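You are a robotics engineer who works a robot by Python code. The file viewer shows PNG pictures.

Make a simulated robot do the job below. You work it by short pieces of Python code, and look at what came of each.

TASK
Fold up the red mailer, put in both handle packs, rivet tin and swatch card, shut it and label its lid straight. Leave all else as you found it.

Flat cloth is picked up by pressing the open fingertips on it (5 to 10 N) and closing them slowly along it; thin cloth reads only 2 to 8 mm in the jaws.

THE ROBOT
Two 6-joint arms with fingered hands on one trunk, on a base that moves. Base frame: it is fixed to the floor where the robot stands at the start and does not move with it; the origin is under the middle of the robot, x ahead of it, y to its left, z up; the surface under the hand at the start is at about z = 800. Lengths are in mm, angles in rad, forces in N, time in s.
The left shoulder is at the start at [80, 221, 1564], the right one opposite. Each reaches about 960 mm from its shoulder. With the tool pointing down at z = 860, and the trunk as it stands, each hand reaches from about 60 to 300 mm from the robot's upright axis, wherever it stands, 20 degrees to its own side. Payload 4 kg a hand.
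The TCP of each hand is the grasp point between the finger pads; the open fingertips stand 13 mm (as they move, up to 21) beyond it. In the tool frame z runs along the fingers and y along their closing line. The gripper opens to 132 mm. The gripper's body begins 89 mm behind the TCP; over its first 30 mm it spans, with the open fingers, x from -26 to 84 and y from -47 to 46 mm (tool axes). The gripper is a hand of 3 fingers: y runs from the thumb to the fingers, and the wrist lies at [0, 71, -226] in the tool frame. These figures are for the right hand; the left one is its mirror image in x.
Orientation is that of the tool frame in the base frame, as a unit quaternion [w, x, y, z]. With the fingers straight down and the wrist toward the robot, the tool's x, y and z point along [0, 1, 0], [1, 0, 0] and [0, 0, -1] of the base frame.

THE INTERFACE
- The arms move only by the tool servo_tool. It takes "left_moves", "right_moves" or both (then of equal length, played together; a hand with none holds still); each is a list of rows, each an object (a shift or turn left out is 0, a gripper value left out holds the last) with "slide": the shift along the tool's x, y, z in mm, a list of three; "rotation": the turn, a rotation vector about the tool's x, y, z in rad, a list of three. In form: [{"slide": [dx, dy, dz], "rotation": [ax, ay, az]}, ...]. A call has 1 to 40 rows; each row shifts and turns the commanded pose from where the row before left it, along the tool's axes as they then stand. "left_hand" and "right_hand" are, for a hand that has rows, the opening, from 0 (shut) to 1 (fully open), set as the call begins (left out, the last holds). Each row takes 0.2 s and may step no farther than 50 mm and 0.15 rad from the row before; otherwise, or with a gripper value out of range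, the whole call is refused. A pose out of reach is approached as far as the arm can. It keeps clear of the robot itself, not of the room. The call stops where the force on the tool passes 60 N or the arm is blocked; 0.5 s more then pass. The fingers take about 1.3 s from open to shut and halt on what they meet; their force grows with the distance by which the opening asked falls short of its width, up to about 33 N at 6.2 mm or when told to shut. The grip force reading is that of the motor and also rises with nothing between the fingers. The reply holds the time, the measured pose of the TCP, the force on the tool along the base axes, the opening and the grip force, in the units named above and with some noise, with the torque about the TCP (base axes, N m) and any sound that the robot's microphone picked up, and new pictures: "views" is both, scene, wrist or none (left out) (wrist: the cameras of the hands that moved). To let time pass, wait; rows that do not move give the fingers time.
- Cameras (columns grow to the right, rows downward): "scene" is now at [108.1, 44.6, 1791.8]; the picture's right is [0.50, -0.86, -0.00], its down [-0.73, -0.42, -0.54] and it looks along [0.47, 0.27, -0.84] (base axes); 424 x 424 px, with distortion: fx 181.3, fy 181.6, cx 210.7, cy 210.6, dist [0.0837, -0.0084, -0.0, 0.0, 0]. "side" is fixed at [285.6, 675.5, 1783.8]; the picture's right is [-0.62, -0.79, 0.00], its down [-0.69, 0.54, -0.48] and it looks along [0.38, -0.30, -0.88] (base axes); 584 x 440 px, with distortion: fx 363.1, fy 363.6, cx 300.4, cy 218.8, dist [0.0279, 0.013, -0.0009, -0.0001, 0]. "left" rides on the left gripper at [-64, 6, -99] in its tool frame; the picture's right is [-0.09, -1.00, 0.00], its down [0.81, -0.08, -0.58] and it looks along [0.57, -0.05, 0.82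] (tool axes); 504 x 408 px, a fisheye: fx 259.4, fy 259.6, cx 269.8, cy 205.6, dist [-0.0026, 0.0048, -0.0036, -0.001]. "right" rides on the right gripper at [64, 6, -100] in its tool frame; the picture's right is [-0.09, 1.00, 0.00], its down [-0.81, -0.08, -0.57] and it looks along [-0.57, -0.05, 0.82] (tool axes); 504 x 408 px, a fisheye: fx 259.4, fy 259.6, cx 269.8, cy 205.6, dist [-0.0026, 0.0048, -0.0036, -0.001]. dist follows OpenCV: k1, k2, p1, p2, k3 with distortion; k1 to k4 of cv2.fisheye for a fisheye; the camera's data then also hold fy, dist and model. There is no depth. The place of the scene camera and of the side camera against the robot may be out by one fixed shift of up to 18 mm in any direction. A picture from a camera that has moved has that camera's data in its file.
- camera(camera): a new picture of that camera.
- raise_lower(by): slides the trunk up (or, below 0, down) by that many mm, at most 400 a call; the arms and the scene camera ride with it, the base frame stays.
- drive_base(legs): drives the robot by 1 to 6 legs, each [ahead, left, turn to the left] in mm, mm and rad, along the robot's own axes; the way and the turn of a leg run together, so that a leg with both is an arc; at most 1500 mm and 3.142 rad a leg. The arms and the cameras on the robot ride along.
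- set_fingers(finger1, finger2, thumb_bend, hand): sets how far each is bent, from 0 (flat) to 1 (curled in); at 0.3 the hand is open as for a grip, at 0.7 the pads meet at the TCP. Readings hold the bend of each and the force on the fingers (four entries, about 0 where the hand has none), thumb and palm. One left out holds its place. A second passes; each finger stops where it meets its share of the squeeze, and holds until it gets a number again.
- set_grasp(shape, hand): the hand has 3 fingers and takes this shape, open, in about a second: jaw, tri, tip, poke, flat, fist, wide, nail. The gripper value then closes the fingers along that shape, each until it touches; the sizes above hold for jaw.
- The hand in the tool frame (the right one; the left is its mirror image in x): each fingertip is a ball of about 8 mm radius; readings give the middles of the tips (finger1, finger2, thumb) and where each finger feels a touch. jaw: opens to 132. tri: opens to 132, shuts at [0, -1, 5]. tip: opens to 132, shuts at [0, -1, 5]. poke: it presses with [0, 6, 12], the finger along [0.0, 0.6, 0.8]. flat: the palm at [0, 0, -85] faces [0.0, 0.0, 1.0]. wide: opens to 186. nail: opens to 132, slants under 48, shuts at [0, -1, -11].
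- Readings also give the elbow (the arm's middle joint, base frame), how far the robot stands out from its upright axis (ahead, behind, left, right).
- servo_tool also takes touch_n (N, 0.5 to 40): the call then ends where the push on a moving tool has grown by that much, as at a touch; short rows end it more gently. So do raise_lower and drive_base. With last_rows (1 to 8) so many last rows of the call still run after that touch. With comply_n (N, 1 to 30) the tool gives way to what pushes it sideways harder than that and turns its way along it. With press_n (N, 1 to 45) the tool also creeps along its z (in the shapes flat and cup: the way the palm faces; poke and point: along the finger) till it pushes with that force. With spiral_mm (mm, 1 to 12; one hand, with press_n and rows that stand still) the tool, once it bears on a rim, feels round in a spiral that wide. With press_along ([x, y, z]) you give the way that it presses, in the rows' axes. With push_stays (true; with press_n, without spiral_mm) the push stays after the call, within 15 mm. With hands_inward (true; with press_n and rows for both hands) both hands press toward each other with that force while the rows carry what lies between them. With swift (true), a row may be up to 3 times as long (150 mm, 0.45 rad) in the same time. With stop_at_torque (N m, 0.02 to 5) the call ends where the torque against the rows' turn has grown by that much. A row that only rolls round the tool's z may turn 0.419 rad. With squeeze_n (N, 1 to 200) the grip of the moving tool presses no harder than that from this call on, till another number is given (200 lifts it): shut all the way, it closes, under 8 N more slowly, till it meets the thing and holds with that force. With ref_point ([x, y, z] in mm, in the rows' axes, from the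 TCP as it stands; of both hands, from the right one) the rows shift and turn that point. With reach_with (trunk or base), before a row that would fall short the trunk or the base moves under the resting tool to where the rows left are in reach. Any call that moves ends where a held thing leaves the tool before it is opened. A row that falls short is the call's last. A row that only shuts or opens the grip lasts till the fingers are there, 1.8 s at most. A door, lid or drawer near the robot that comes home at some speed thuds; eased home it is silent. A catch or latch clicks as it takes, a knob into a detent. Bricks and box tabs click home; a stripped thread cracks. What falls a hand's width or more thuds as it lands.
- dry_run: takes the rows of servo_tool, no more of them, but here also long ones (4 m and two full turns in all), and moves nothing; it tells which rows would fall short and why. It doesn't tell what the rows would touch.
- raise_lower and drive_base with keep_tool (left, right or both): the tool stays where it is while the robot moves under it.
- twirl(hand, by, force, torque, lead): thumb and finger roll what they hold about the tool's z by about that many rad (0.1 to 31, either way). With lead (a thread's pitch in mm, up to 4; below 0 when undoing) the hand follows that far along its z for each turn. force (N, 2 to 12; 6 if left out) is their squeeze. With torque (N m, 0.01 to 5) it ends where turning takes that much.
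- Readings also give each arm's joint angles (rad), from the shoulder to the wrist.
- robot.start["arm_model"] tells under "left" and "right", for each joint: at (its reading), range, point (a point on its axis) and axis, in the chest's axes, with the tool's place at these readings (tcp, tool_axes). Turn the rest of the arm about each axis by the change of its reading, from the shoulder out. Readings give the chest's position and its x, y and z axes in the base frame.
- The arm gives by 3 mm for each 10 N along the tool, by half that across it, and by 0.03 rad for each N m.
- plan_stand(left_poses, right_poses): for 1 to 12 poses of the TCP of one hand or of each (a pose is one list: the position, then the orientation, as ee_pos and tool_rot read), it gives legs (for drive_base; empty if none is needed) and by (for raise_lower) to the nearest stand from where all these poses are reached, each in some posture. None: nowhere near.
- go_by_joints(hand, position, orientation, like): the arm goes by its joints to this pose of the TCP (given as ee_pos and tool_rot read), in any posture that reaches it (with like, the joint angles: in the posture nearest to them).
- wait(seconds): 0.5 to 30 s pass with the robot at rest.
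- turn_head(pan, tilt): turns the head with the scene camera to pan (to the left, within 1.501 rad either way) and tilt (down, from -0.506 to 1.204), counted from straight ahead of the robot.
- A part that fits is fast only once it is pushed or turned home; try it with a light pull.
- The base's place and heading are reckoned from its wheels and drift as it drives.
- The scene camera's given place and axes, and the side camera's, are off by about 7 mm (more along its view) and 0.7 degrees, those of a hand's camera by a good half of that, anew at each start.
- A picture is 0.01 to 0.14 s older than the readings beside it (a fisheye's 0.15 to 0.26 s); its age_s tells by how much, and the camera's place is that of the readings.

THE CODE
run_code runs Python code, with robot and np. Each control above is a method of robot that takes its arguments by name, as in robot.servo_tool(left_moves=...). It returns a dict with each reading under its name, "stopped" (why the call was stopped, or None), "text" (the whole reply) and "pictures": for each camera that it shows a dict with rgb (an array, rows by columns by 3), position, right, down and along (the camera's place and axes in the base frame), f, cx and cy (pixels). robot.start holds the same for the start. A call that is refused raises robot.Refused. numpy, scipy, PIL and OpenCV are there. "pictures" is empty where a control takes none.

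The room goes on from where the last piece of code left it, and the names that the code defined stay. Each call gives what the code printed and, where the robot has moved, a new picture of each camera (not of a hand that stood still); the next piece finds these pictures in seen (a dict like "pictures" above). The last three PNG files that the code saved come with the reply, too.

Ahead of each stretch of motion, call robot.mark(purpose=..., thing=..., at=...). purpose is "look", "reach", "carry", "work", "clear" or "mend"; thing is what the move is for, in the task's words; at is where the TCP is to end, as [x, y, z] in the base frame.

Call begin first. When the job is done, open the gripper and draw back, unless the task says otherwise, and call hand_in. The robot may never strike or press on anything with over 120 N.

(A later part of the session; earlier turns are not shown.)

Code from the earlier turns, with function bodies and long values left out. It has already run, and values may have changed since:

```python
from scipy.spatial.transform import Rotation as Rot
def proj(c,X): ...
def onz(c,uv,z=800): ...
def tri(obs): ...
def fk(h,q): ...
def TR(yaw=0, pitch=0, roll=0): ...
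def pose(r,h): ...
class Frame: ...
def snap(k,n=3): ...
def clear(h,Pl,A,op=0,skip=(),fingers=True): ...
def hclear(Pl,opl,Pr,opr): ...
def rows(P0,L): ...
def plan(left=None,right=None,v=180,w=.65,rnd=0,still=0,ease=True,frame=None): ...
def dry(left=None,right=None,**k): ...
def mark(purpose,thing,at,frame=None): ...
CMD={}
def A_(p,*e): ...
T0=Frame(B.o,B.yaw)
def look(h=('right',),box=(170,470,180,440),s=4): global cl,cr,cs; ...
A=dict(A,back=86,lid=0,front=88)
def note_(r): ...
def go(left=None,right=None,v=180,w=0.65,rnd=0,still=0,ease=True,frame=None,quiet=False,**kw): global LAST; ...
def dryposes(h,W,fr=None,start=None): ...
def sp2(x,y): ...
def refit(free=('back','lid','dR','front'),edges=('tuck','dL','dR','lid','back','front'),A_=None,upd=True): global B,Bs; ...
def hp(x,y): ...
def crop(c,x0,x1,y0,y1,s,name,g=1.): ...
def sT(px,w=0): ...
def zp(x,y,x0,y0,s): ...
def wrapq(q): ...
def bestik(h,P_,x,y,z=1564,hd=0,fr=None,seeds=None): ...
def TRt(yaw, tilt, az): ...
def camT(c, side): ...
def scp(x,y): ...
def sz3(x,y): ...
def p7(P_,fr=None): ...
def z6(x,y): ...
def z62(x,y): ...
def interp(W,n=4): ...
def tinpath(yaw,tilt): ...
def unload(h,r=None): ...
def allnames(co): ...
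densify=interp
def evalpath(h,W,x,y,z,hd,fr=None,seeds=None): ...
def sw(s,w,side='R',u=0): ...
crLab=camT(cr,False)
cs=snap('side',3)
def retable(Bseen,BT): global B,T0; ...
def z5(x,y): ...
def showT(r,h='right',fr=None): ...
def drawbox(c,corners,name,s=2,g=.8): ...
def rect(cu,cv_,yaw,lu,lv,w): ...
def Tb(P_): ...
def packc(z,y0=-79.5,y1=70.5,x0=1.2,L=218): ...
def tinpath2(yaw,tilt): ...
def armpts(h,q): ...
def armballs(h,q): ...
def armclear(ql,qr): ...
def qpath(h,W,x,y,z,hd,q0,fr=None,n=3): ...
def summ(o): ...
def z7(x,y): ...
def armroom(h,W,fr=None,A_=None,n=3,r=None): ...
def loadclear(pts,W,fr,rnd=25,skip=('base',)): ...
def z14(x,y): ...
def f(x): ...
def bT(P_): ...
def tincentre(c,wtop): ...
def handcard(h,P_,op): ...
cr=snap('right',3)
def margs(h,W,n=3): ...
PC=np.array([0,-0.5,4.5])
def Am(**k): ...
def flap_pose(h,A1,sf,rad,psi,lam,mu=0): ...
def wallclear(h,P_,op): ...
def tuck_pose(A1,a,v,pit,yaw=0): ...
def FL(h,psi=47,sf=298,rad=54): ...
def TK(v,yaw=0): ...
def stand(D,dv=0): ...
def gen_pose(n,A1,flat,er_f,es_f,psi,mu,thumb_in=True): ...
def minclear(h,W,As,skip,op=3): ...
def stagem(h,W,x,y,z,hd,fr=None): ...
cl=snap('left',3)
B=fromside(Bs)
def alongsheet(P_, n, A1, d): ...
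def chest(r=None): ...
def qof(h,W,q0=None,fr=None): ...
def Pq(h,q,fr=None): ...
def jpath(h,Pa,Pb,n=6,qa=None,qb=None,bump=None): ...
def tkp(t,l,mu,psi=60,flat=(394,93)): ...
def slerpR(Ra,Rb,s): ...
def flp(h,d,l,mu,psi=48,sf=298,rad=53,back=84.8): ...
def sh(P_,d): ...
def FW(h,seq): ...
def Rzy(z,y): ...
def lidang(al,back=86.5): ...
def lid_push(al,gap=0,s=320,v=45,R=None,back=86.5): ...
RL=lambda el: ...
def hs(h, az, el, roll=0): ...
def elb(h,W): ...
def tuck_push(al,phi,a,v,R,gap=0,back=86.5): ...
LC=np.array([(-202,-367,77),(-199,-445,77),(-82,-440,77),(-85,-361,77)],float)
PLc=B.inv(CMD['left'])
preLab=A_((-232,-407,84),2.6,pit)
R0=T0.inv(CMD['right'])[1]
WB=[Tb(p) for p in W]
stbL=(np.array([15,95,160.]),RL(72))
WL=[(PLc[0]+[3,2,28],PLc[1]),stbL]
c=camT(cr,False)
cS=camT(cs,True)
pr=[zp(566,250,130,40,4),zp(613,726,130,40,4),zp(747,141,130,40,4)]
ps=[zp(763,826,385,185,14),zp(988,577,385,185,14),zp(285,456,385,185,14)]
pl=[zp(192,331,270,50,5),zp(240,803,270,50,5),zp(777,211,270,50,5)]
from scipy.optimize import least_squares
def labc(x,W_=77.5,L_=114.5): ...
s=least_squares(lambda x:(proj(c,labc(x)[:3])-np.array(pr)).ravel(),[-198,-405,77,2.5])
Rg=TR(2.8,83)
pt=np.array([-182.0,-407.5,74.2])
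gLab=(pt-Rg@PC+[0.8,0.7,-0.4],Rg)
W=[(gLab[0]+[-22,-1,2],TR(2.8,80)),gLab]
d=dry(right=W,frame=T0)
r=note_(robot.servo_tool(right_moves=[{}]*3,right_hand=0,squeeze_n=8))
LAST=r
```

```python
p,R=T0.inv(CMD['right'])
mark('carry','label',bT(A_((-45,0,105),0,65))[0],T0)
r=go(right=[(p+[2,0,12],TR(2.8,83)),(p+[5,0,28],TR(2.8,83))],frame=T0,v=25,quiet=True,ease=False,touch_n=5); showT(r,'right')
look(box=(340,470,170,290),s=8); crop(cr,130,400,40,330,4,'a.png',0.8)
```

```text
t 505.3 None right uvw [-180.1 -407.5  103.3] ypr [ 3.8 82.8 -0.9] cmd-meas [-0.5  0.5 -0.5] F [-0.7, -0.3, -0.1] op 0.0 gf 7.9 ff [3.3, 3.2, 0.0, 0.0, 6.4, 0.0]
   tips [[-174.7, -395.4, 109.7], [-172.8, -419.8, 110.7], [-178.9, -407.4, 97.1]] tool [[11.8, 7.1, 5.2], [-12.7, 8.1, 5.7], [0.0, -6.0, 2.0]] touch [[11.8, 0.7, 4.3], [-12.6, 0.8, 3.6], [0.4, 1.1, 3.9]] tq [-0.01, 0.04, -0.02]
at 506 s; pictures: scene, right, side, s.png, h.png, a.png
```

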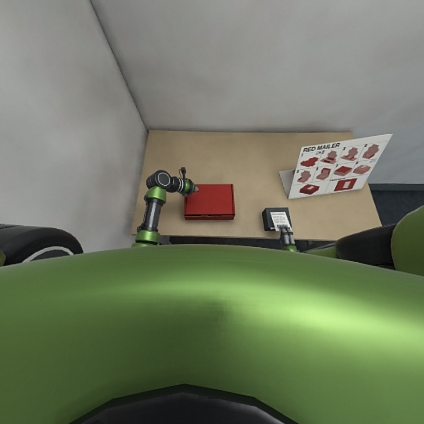

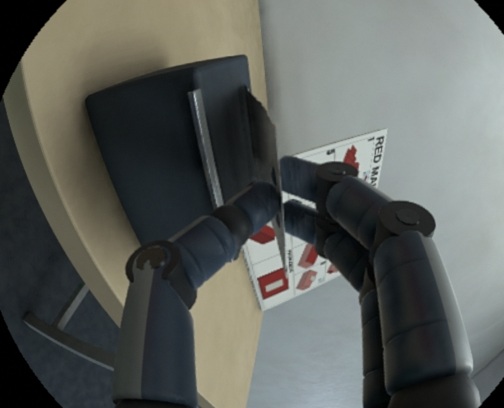

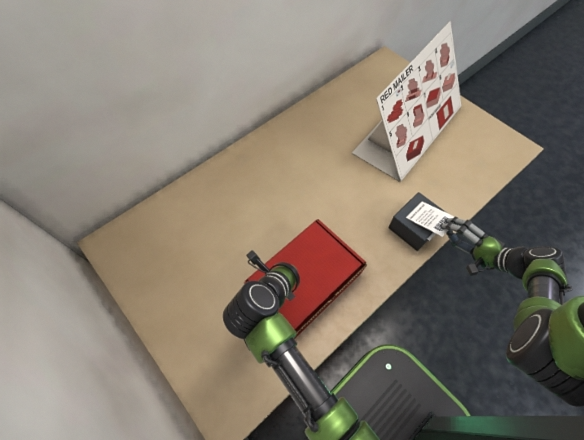

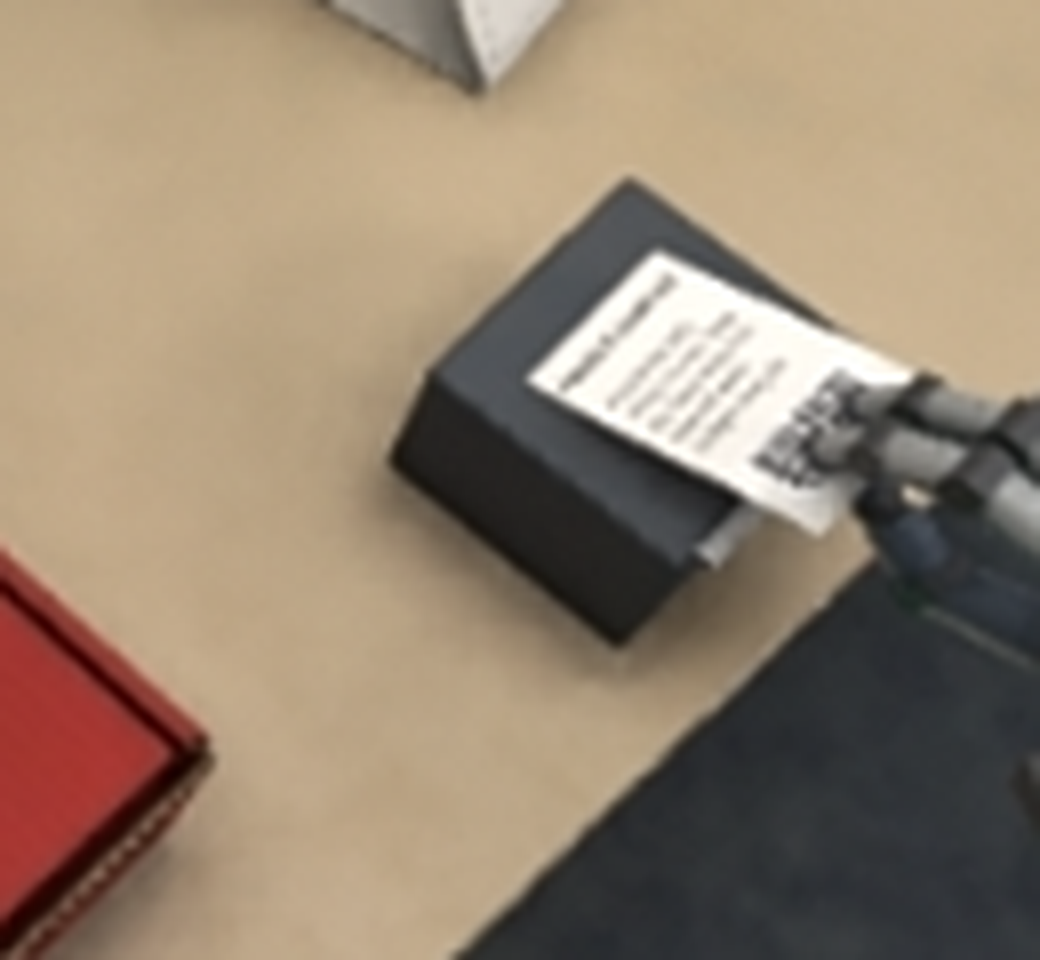

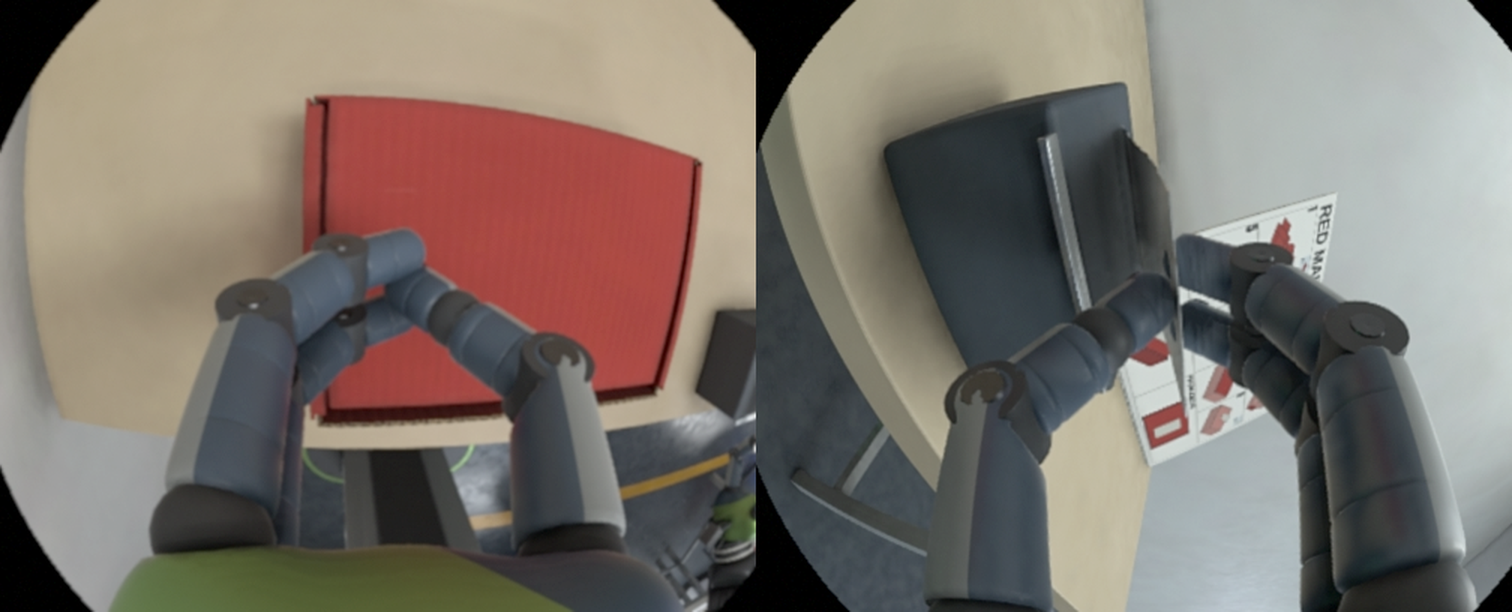

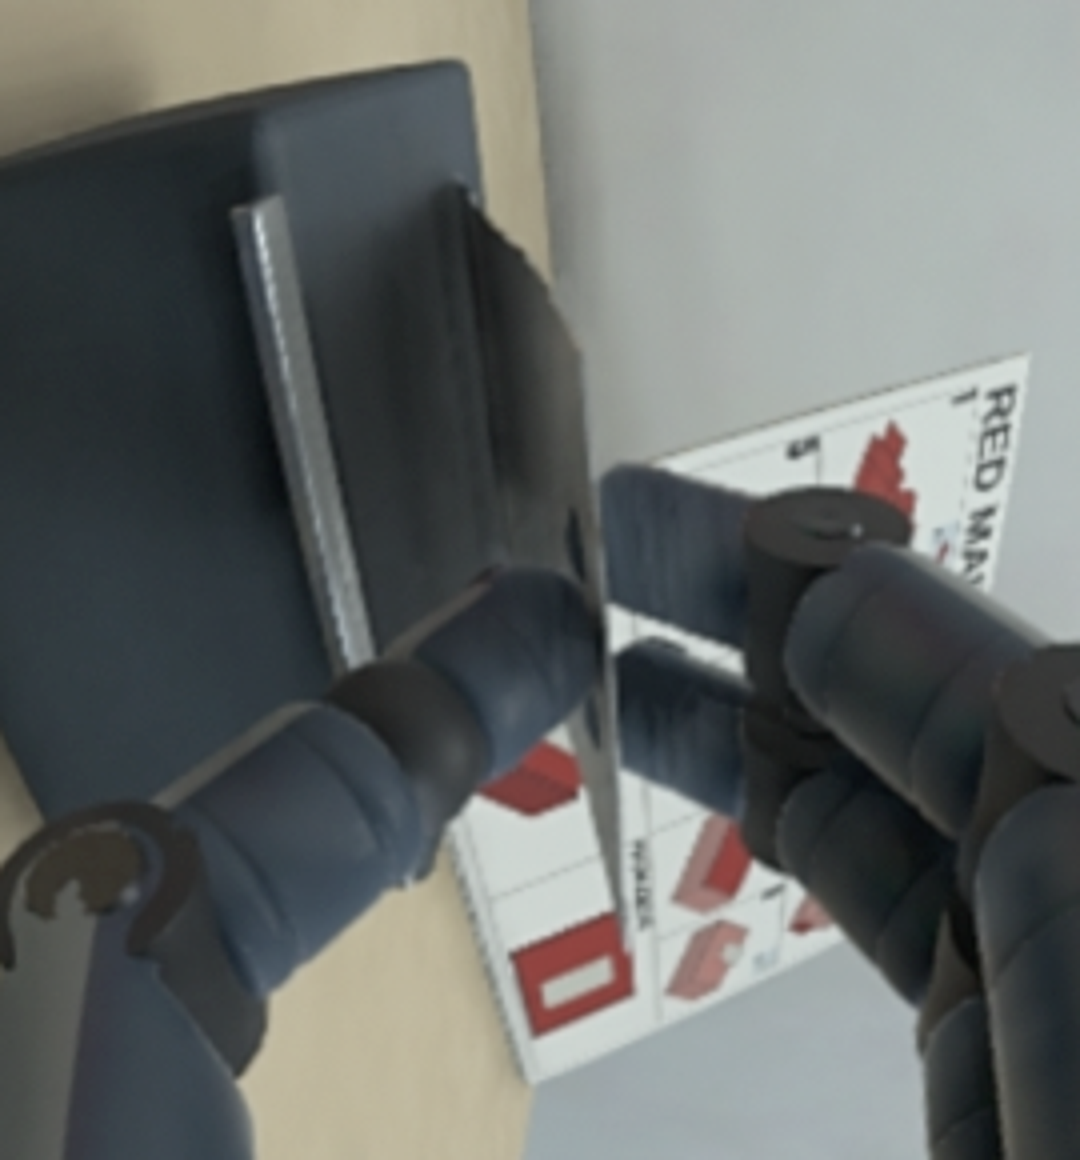

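```python
p,R=T0.inv(CMD['right'])
W=[(p+[4,2,25],TR(2.8,84)),(p+[9,8,52],TR(2.8,85))]
d=dry(right=W,frame=T0); print(d[:200])
r=go(right=W,frame=T0,v=25,quiet=True,ease=False,touch_n=5); showT(r,'right')
look(box=(340,470,150,290),s=8); crop(cr,130,400,40,330,4,'a.png',0.8)
```

```text
every row is in reach
right fingertips at the last pose, as now bent (base frame): [[404.0, 87.0, 964.0], [406.0, 63.0, 964.0], [403.0, 75.0, 951.0]]
t 511.1 None right uvw [-171.2 -398.   154.3] ypr [-0.5 84.9  3.4] cmd-meas [-0.4 -1.   0.5] F [-0.2, 0.3, -0.7] op 0.0 gf 7.9 ff [3.3, 3.2, 0.0, 0.1, 6.6, 0.0]
   tips [[-166.0, -385.9, 161.0], [-164.2, -410.4, 161.8], [-166.9, -397.4, 147.6]] tool [[11.8, 7.1, 5.2], [-12.7, 8.1, 5.7], [0.3, -6.3, 4.9]] touch [[11.4, 1.0, 4.2], [-12.3, 1.4, 3.8], [-0.4, 0.2, 4.7]] tq [0.01, 0.0, 0.0]
at 512 s; pictures: scene, right, side, s.png, h.png, a.png
```

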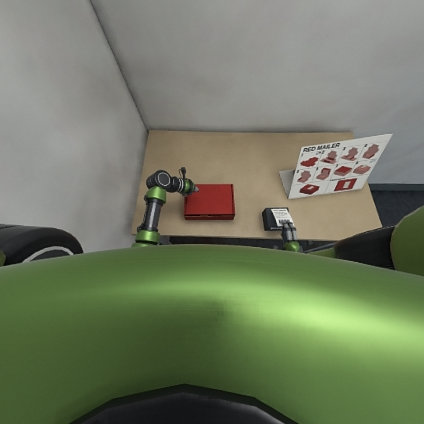

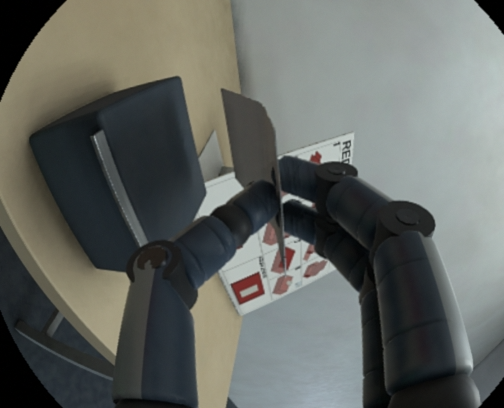

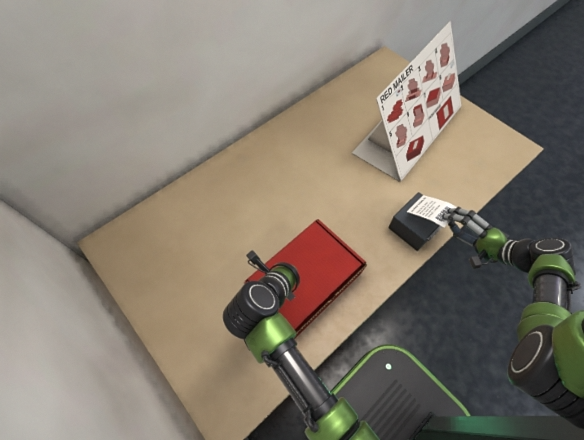

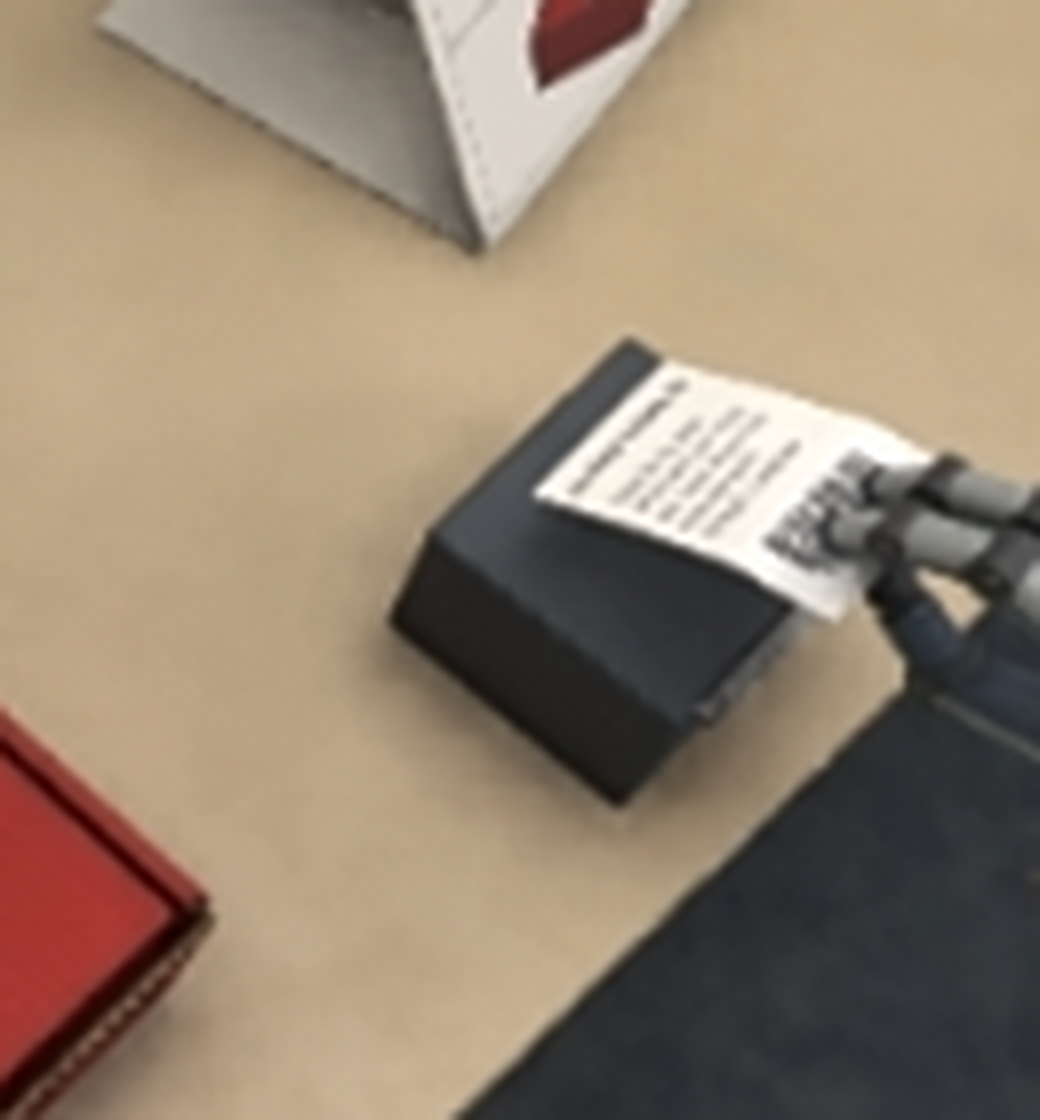

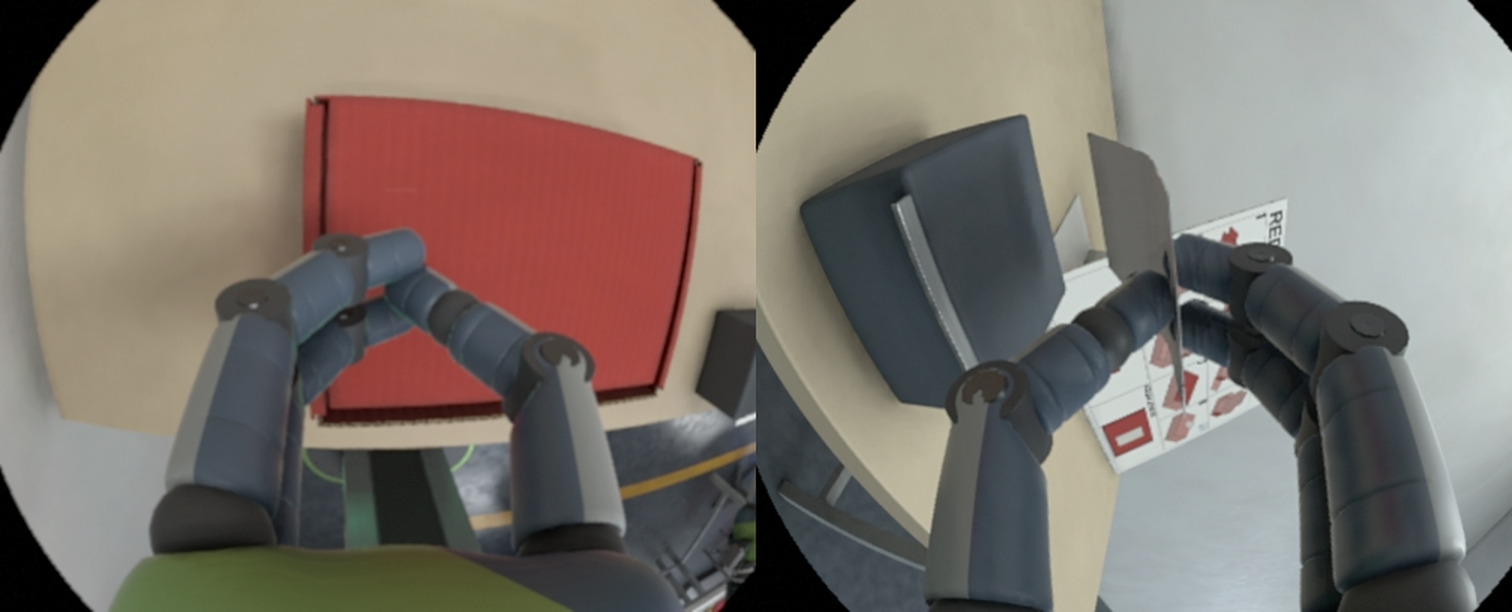

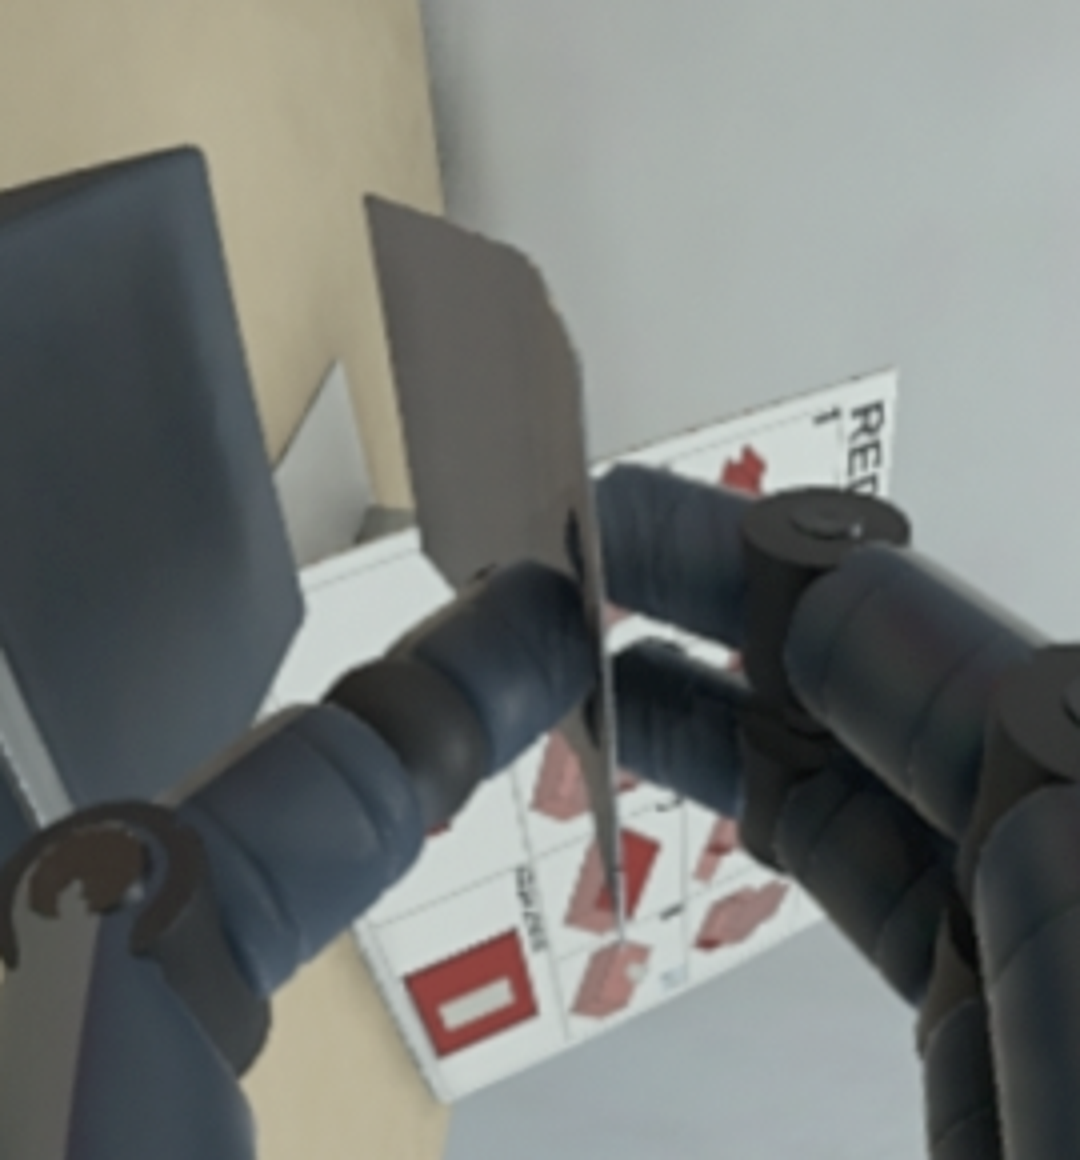

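```python
c=camT(cr,False); cS=camT(cs,True)
Pm=T0.inv(pose(LAST,'right'))
LT={}
for nm,a,b in (('fl',(366,194),(533,494)),('fr',(423,552),(667,360))):
    X,e=tri([(c,zp(*a,130,40,4)),(cS,zp(*b,340,150,8))]); LT[nm]=Pm[1].T@(X-Pm[0]); print(nm,X.round(1),np.round(e,1),'tool',LT[nm].round(1))
X=onz(cS,zp(836,621,340,150,8),156); print('nl',X.round(1),(Pm[1].T@(X-Pm[0])).round(1))
crop(cl,190,480,50,300,4,'a.png',0.8)
crop(cs,235,375,210,345,8,'b.png',0.9)
```

```text
fl [ -81.5 -355.2  114.9] [1.1 1.1] tool [ 37.8 -31.4  94.9]
fr [ -77.4 -430.1  114.4] [0.3 0.3] tool [-37.2 -31.4  95.2]
nl [-183.7 -363.3  156. ] [ 35.2   0.5 -10.8]
at 512 s; pictures: a.png, b.png
```

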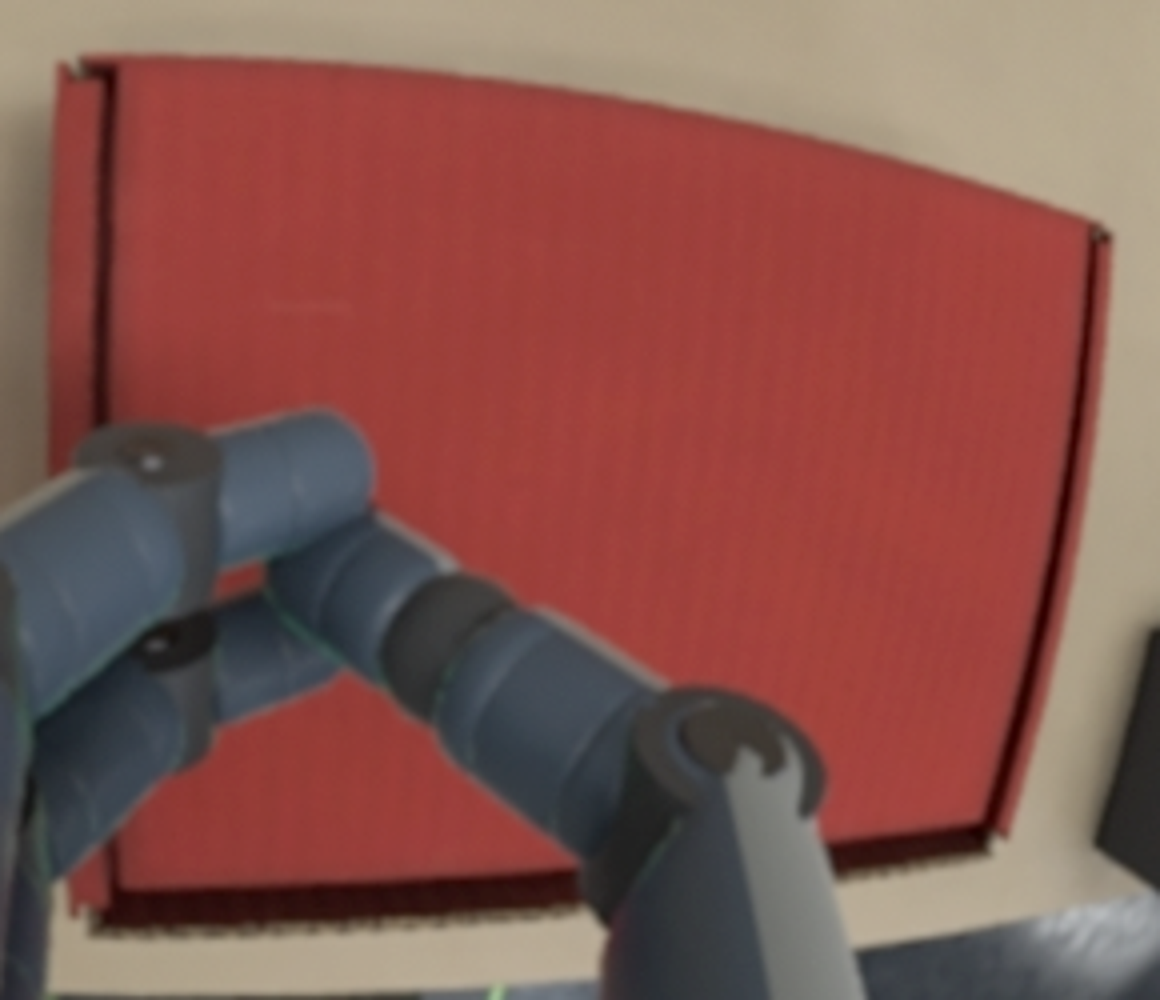

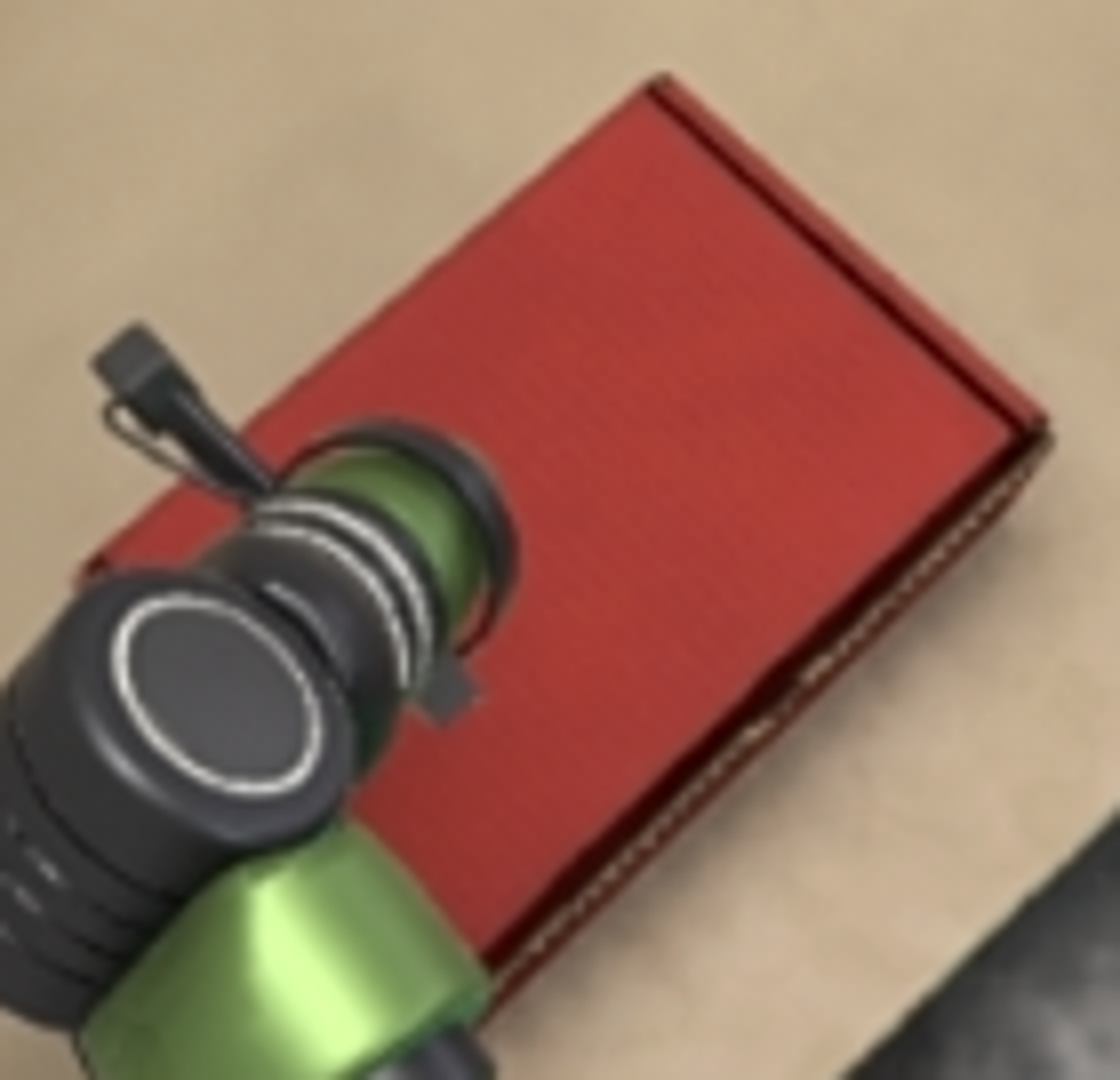

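```python
cL=camT(cl,False); cS=camT(cs,True)
lp={'bl':(118,60),'br':(1089,224),'fr':(982,823),'fl':(120,892)}
sp={'br':(640,90),'fr':(1015,436)}
Bt=Frame(T0.l(B.o),B.yaw-T0.yaw)
for k in ('br','fr'):
    X,e=tri([(cL,zp(*lp[k],190,50,4)),(cS,zp(*sp[k],235,210,8))]); print(k,Bt.l(X).round(1),np.round(e,1))
for w_ in (80,82,84):
    Q={k:Bt.l(onz(cL,zp(*p,190,50,4),w_)) for k,p in lp.items()}
    print(w_,{k:v[:2].round(1).tolist() for k,v in Q.items()},'centre',np.mean(list(Q.values()),0).round(1),
      'yaw',[round(float(np.degrees(np.arctan2(*(Q[a]-Q[b])[[1,0]]))),2) for a,b in (('bl','fl'),('br','fr'))],[round(float(np.degrees(np.arctan2(*(Q[a]-Q[b])[[1,0]]))-90),2) for a,b in (('bl','br'),('fl','fr'))])
Q={k:Bt.l(onz(cS,zp(*p,235,210,8),82)) for k,p in dict(sp,fm=(483,953),bm=(100,552)).items()}; print({k:v[:2].round(1).tolist() for k,v in Q.items()})
print('side yaw',np.degrees(np.arctan2(*(Q['br']-Q['fr'])[[1,0]])).round(2),(np.degrees(np.arctan2(*(Q['fm']-Q['fr'])[[1,0]]))-90).round(2),(np.degrees(np.arctan2(*(Q['bm']-Q['br'])[[1,0]]))-90).round(2))
```

```text
br [  97.1 -120.4   79.9] [0.7 0.7]
fr [ -78.5 -123.4   75.5] [1.2 1.2]
80 {'bl': [95.7, 125.1], 'br': [97.8, -120.7], 'fr': [-75.2, -119.5], 'fl': [-78.4, 123.1]} centre [10.  2. 80.] yaw [0.65, -0.41] [0.48, 0.75]
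82 {'bl': [95.3, 124.9], 'br': [97.3, -118.4], 'fr': [-74.0, -117.2], 'fl': [-77.2, 123.0]} centre [10.3  3.1 82. ] yaw [0.65, -0.41] [0.48, 0.75]
84 {'bl': [94.8, 124.8], 'br': [96.8, -116.1], 'fr': [-72.8, -114.9], 'fl': [-75.9, 122.9]} centre [10.7  4.2 84. ] yaw [0.65, -0.41] [0.48, 0.75]
{'br': [95.6, -119.4], 'fr': [-80.4, -119.8], 'fm': [-83.1, 119.6], 'bm': [92.8, 124.5]}
side yaw 0.12 0.64 0.66
at 512 s; pictures: none, as the robot has not moved
```

```python
LIDC=np.array([8.,1.]); LY=0.55
PRc=B.inv(CMD['right'])
def labP(u,w,pit,v=None,yaw=None): return A_((u,(LIDC[1]+(u-LIDC[0])*np.sin(np.radians(LY))) if v is None else v,w),LY if yaw is None else yaw,pit)
for pit0 in (80,72):
    W=[A_((-90,-290,168),10,82),A_((-35,-150,168),14,pit0),labP(-25,155,pit0),labP(-28,128,74),labP(-37,110,66)]
    o=armroom('right',[PRc]+W,B); print(elb('right',[PRc]+W),np.round(o[-1][0],2))
    print(dry(right=W)[:330])
for w_,pit in ((118,75),(110,66),(106,60),(102,55)):
    P_=labP(-37,w_,pit); print(w_,pit,clear('right',P_,A,0)[:2])
```

```text
IK ((0.52, 0), -43) box (122, 'lid') card 352 arms 30 wall 376
[72, 28, -6, -28, 40, 89, 80, 82, 84, 84, 86] [-0.9 -0.2  0.   1.5 -0.4 -1.1  1. ]
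right hand would fall short: row 2, 3, 4, 5, 6, 7, 8, 9, 10, 11, 12, 13, 14 (row 2: the arm would meet the robot's body; short by 7.0 mm and 0.017 rad; another posture of the arm reaches the last pose; with reach_with the robot looks for a place from which the rows are in reach)
right fingertips at the last pose, as now bent (ba
IK ((0.52, 0), -45) box (122, 'lid') card 352 arms 26 wall 376
[72, 28, -6, -24, 41, 83, 79, 81, 84, 84, 86] [-0.9 -0.2  0.   1.5 -0.4 -1.1  1. ]
right hand would fall short: row 2, 3, 4, 5, 6, 7, 8, 9, 10, 11, 12, 13, 14 (row 2: the arm would meet the robot's body; short by 6.0 mm and 0.017 rad; another posture of the arm reaches the last pose; with reach_with the robot looks for a place from which the rows are in reach)
right fingertips at the last pose, as now bent (ba
118 75 [(1, 'thp', 'lid'), (1, 'thp', 'tuck')]
110 66 [(0, 'thm', 'lid'), (0, 'thm', 'tuck')]
106 60 [(1, 'thm', 'lid'), (1, 'thm', 'tuck')]
102 55 [(0, 'thm', 'lid'), (1, 'thm', 'tuck')]
at 514 s; pictures: scene, side
```

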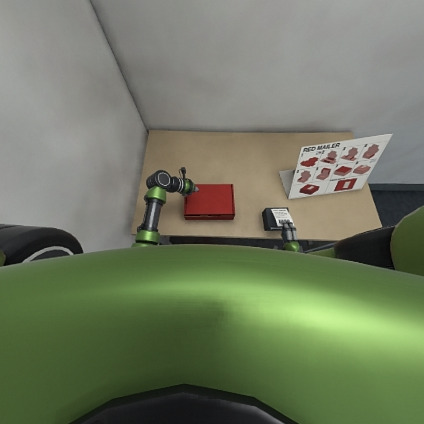

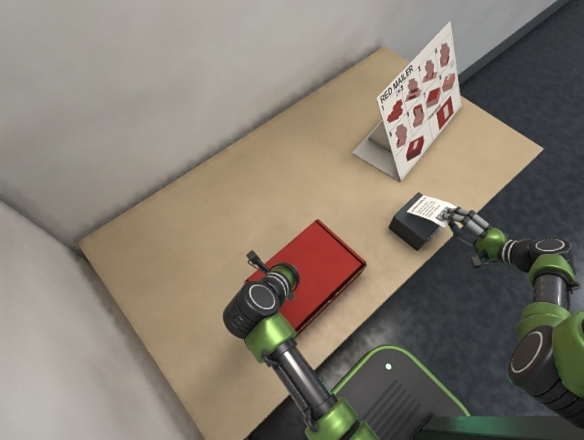

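```python
print(PRc[0])
best=None
for u1,yw in ((-10,0),(10,0),(30,0),(0,12)):
    W=[A_((u1-50,-352,162),yw*0.5,82),A_((u1,-265,166),yw,80),A_((u1+2,-120,166),yw,80),labP(-25,156,80)]
    e=elb('right',[PRc]+[p for p in densify([PRc]+W,2)]); d=dry(right=W+[labP(-28,128,74),labP(-37,113,66)])
    print(u1,yw,min(e),d[:140])
```

```text
[-156.  -352.4  154.8]
-10 0 -17 right hand would fall short: row 3, 4, 5, 6, 7, 8, 9, 10, 11, 12, 13, 14, 15, 16 (row 3: the arm would meet the robot's body; short by 35.0 
10 0 -3 right hand would fall short: row 3, 4, 5, 6, 7, 8, 9, 10, 11, 12, 13, 14, 15, 16, 17 (row 3: the arm would meet the robot's body; short by 3
30 0 12 right hand would fall short: row 3, 4, 5, 6, 7, 8, 9, 10, 11, 12, 13, 14, 15, 16, 17, 18 (row 3: the arm would meet the robot's body; short 
0 12 -3 every row is in reach
right fingertips at the last pose, as now bent (base frame): [[500.0, 447.0, 920.0], [502.0, 423.0, 920.0], [495.0, 43
at 517 s; pictures: scene, side
```

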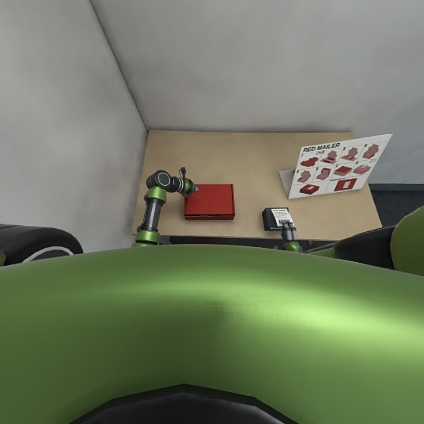

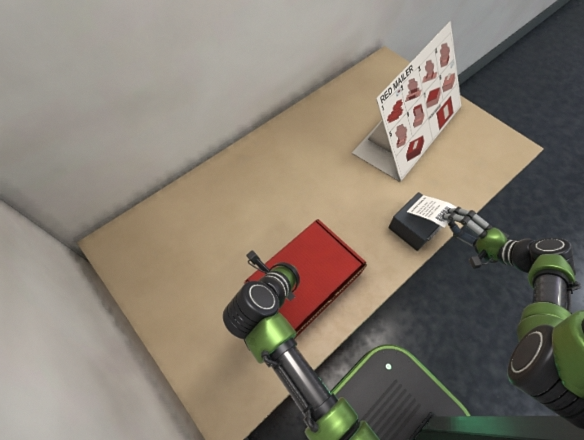

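```python
def elbpos(h,W):
    ch,hd,Rz=chest(); o=qpath(h,W,ch[0],ch[1],ch[2],hd,LAST[h+'_joint angles'],B,2)
    return [(fk(h,x[0])[2][3][:2].round(0).tolist(),np.round(x[0][[0,1,4,5]],2).tolist()) for x in o]
for W in ([A_((-50,-352,162),8,82),A_((15,-270,166),14,80),A_((10,-120,166),12,80),labP(-25,156,80)],
          [A_((-45,-345,160),12,82),A_((20,-250,162),18,80),A_((10,-110,162),12,80),labP(-25,156,80)],
          [A_((-40,-345,160),12,82),A_((35,-250,162),18,80),A_((15,-110,162),12,80),labP(-25,156,80)]):
    print(elb('right',[PRc]+W)); 
    S=plan(None,W,150,0.6,25,0,True,None); rw=rows(CMD['right'],S['right']); print(len(rw), robot.dry_run(right_moves=rw)['text'][:160])
print(elbpos('right',[PRc]+W))
print(min(hclear(B.inv(CMD['left']),0,p,0) for p in densify(W,4)))
```

```text
[72, 39, 39, 28, 30, 12, 50, 74, 80]
18 every row is in reach
right fingertips at the last pose, as now bent (base frame): [[511.0, 448.0, 965.0], [513.0, 424.0, 965.0], [508.0, 436.0, 952.0]]
[72, 41, 46, 33, 35, 16, 53, 73, 80]
17 every row is in reach
right fingertips at the last pose, as now bent (base frame): [[511.0, 448.0, 964.0], [513.0, 424.0, 964.0], [508.0, 436.0, 952.0]]
[72, 40, 47, 38, 46, 17, 51, 72, 80]
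18 every row is in reach
right fingertips at the last pose, as now bent (base frame): [[511.0, 448.0, 964.0], [513.0, 424.0, 964.0], [508.0, 436.0, 952.0]]
[([42.0, -71.0], [1.35, -0.53, 0.86, -1.15]), ([10.0, -113.0], [1.03, -0.45, 0.82, -1.03]), ([17.0, -159.0], [0.82, -0.33, 0.75, -1.0]), ([8.0, -177.0], [0.58, -0.32, 0.68, -0.9]), ([16.0, -199.0], [0.37, -0.27, 0.58, -0.84]), ([-16.0, -217.0], [0.06, -0.35, 0.34, -0.66]), ([-15.0, -251.0], [-0.31, -0.36, -0.1, -0.61]), ([11.0, -272.0], [-0.65, -0.32, -0.5, -0.74]), ([50.0, -257.0], [-0.92, -0.22, -0.67, -0.95])]
(42, 'thp', 'f1m')
at 519 s; pictures: scene, side
```

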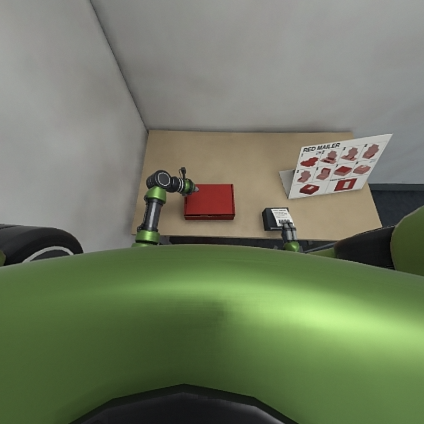

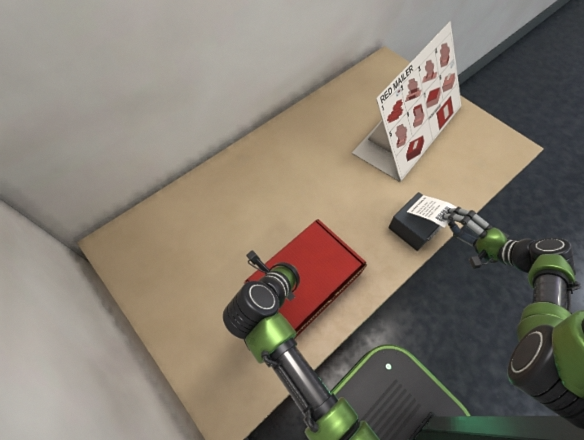

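```python
W=[A_((-45,-345,160),12,82),A_((20,-250,162),18,80),A_((10,-110,162),12,80),labP(-24,150,80)]
mark('carry','label',labP(-37,112,66)[0])
r=go(right=W,v=150,w=0.6,rnd=25,quiet=True,still=2); showT(r,'right',B)
look(box=(235,385,200,345),s=7); crop(cl,190,480,50,330,4,'a.png',0.8)
```

```text
t 523.1 None right uvw [-23.6   2.2 149.4] ypr [-0.9 80.   1.6] cmd-meas [-0.4 -1.5  0.6] F [-0.1, 0.2, 1.4] op 0.0 gf 8.3 ff [3.2, 3.2, 0.0, 0.1, 5.4, 0.0]
   tips [[-17.3, 14.0, 155.6], [-16.4, -10.5, 156.4], [-19.8, 2.6, 142.4]] tool [[11.8, 7.1, 5.2], [-12.7, 8.1, 5.7], [0.3, -6.3, 4.9]] touch [[12.5, 0.8, 5.0], [-12.3, 0.8, 4.5], [0.0, -0.1, 4.1]] tq [-0.03, 0.0, -0.02]
at 524 s; pictures: scene, right, side, s.png, h.png, a.png
```

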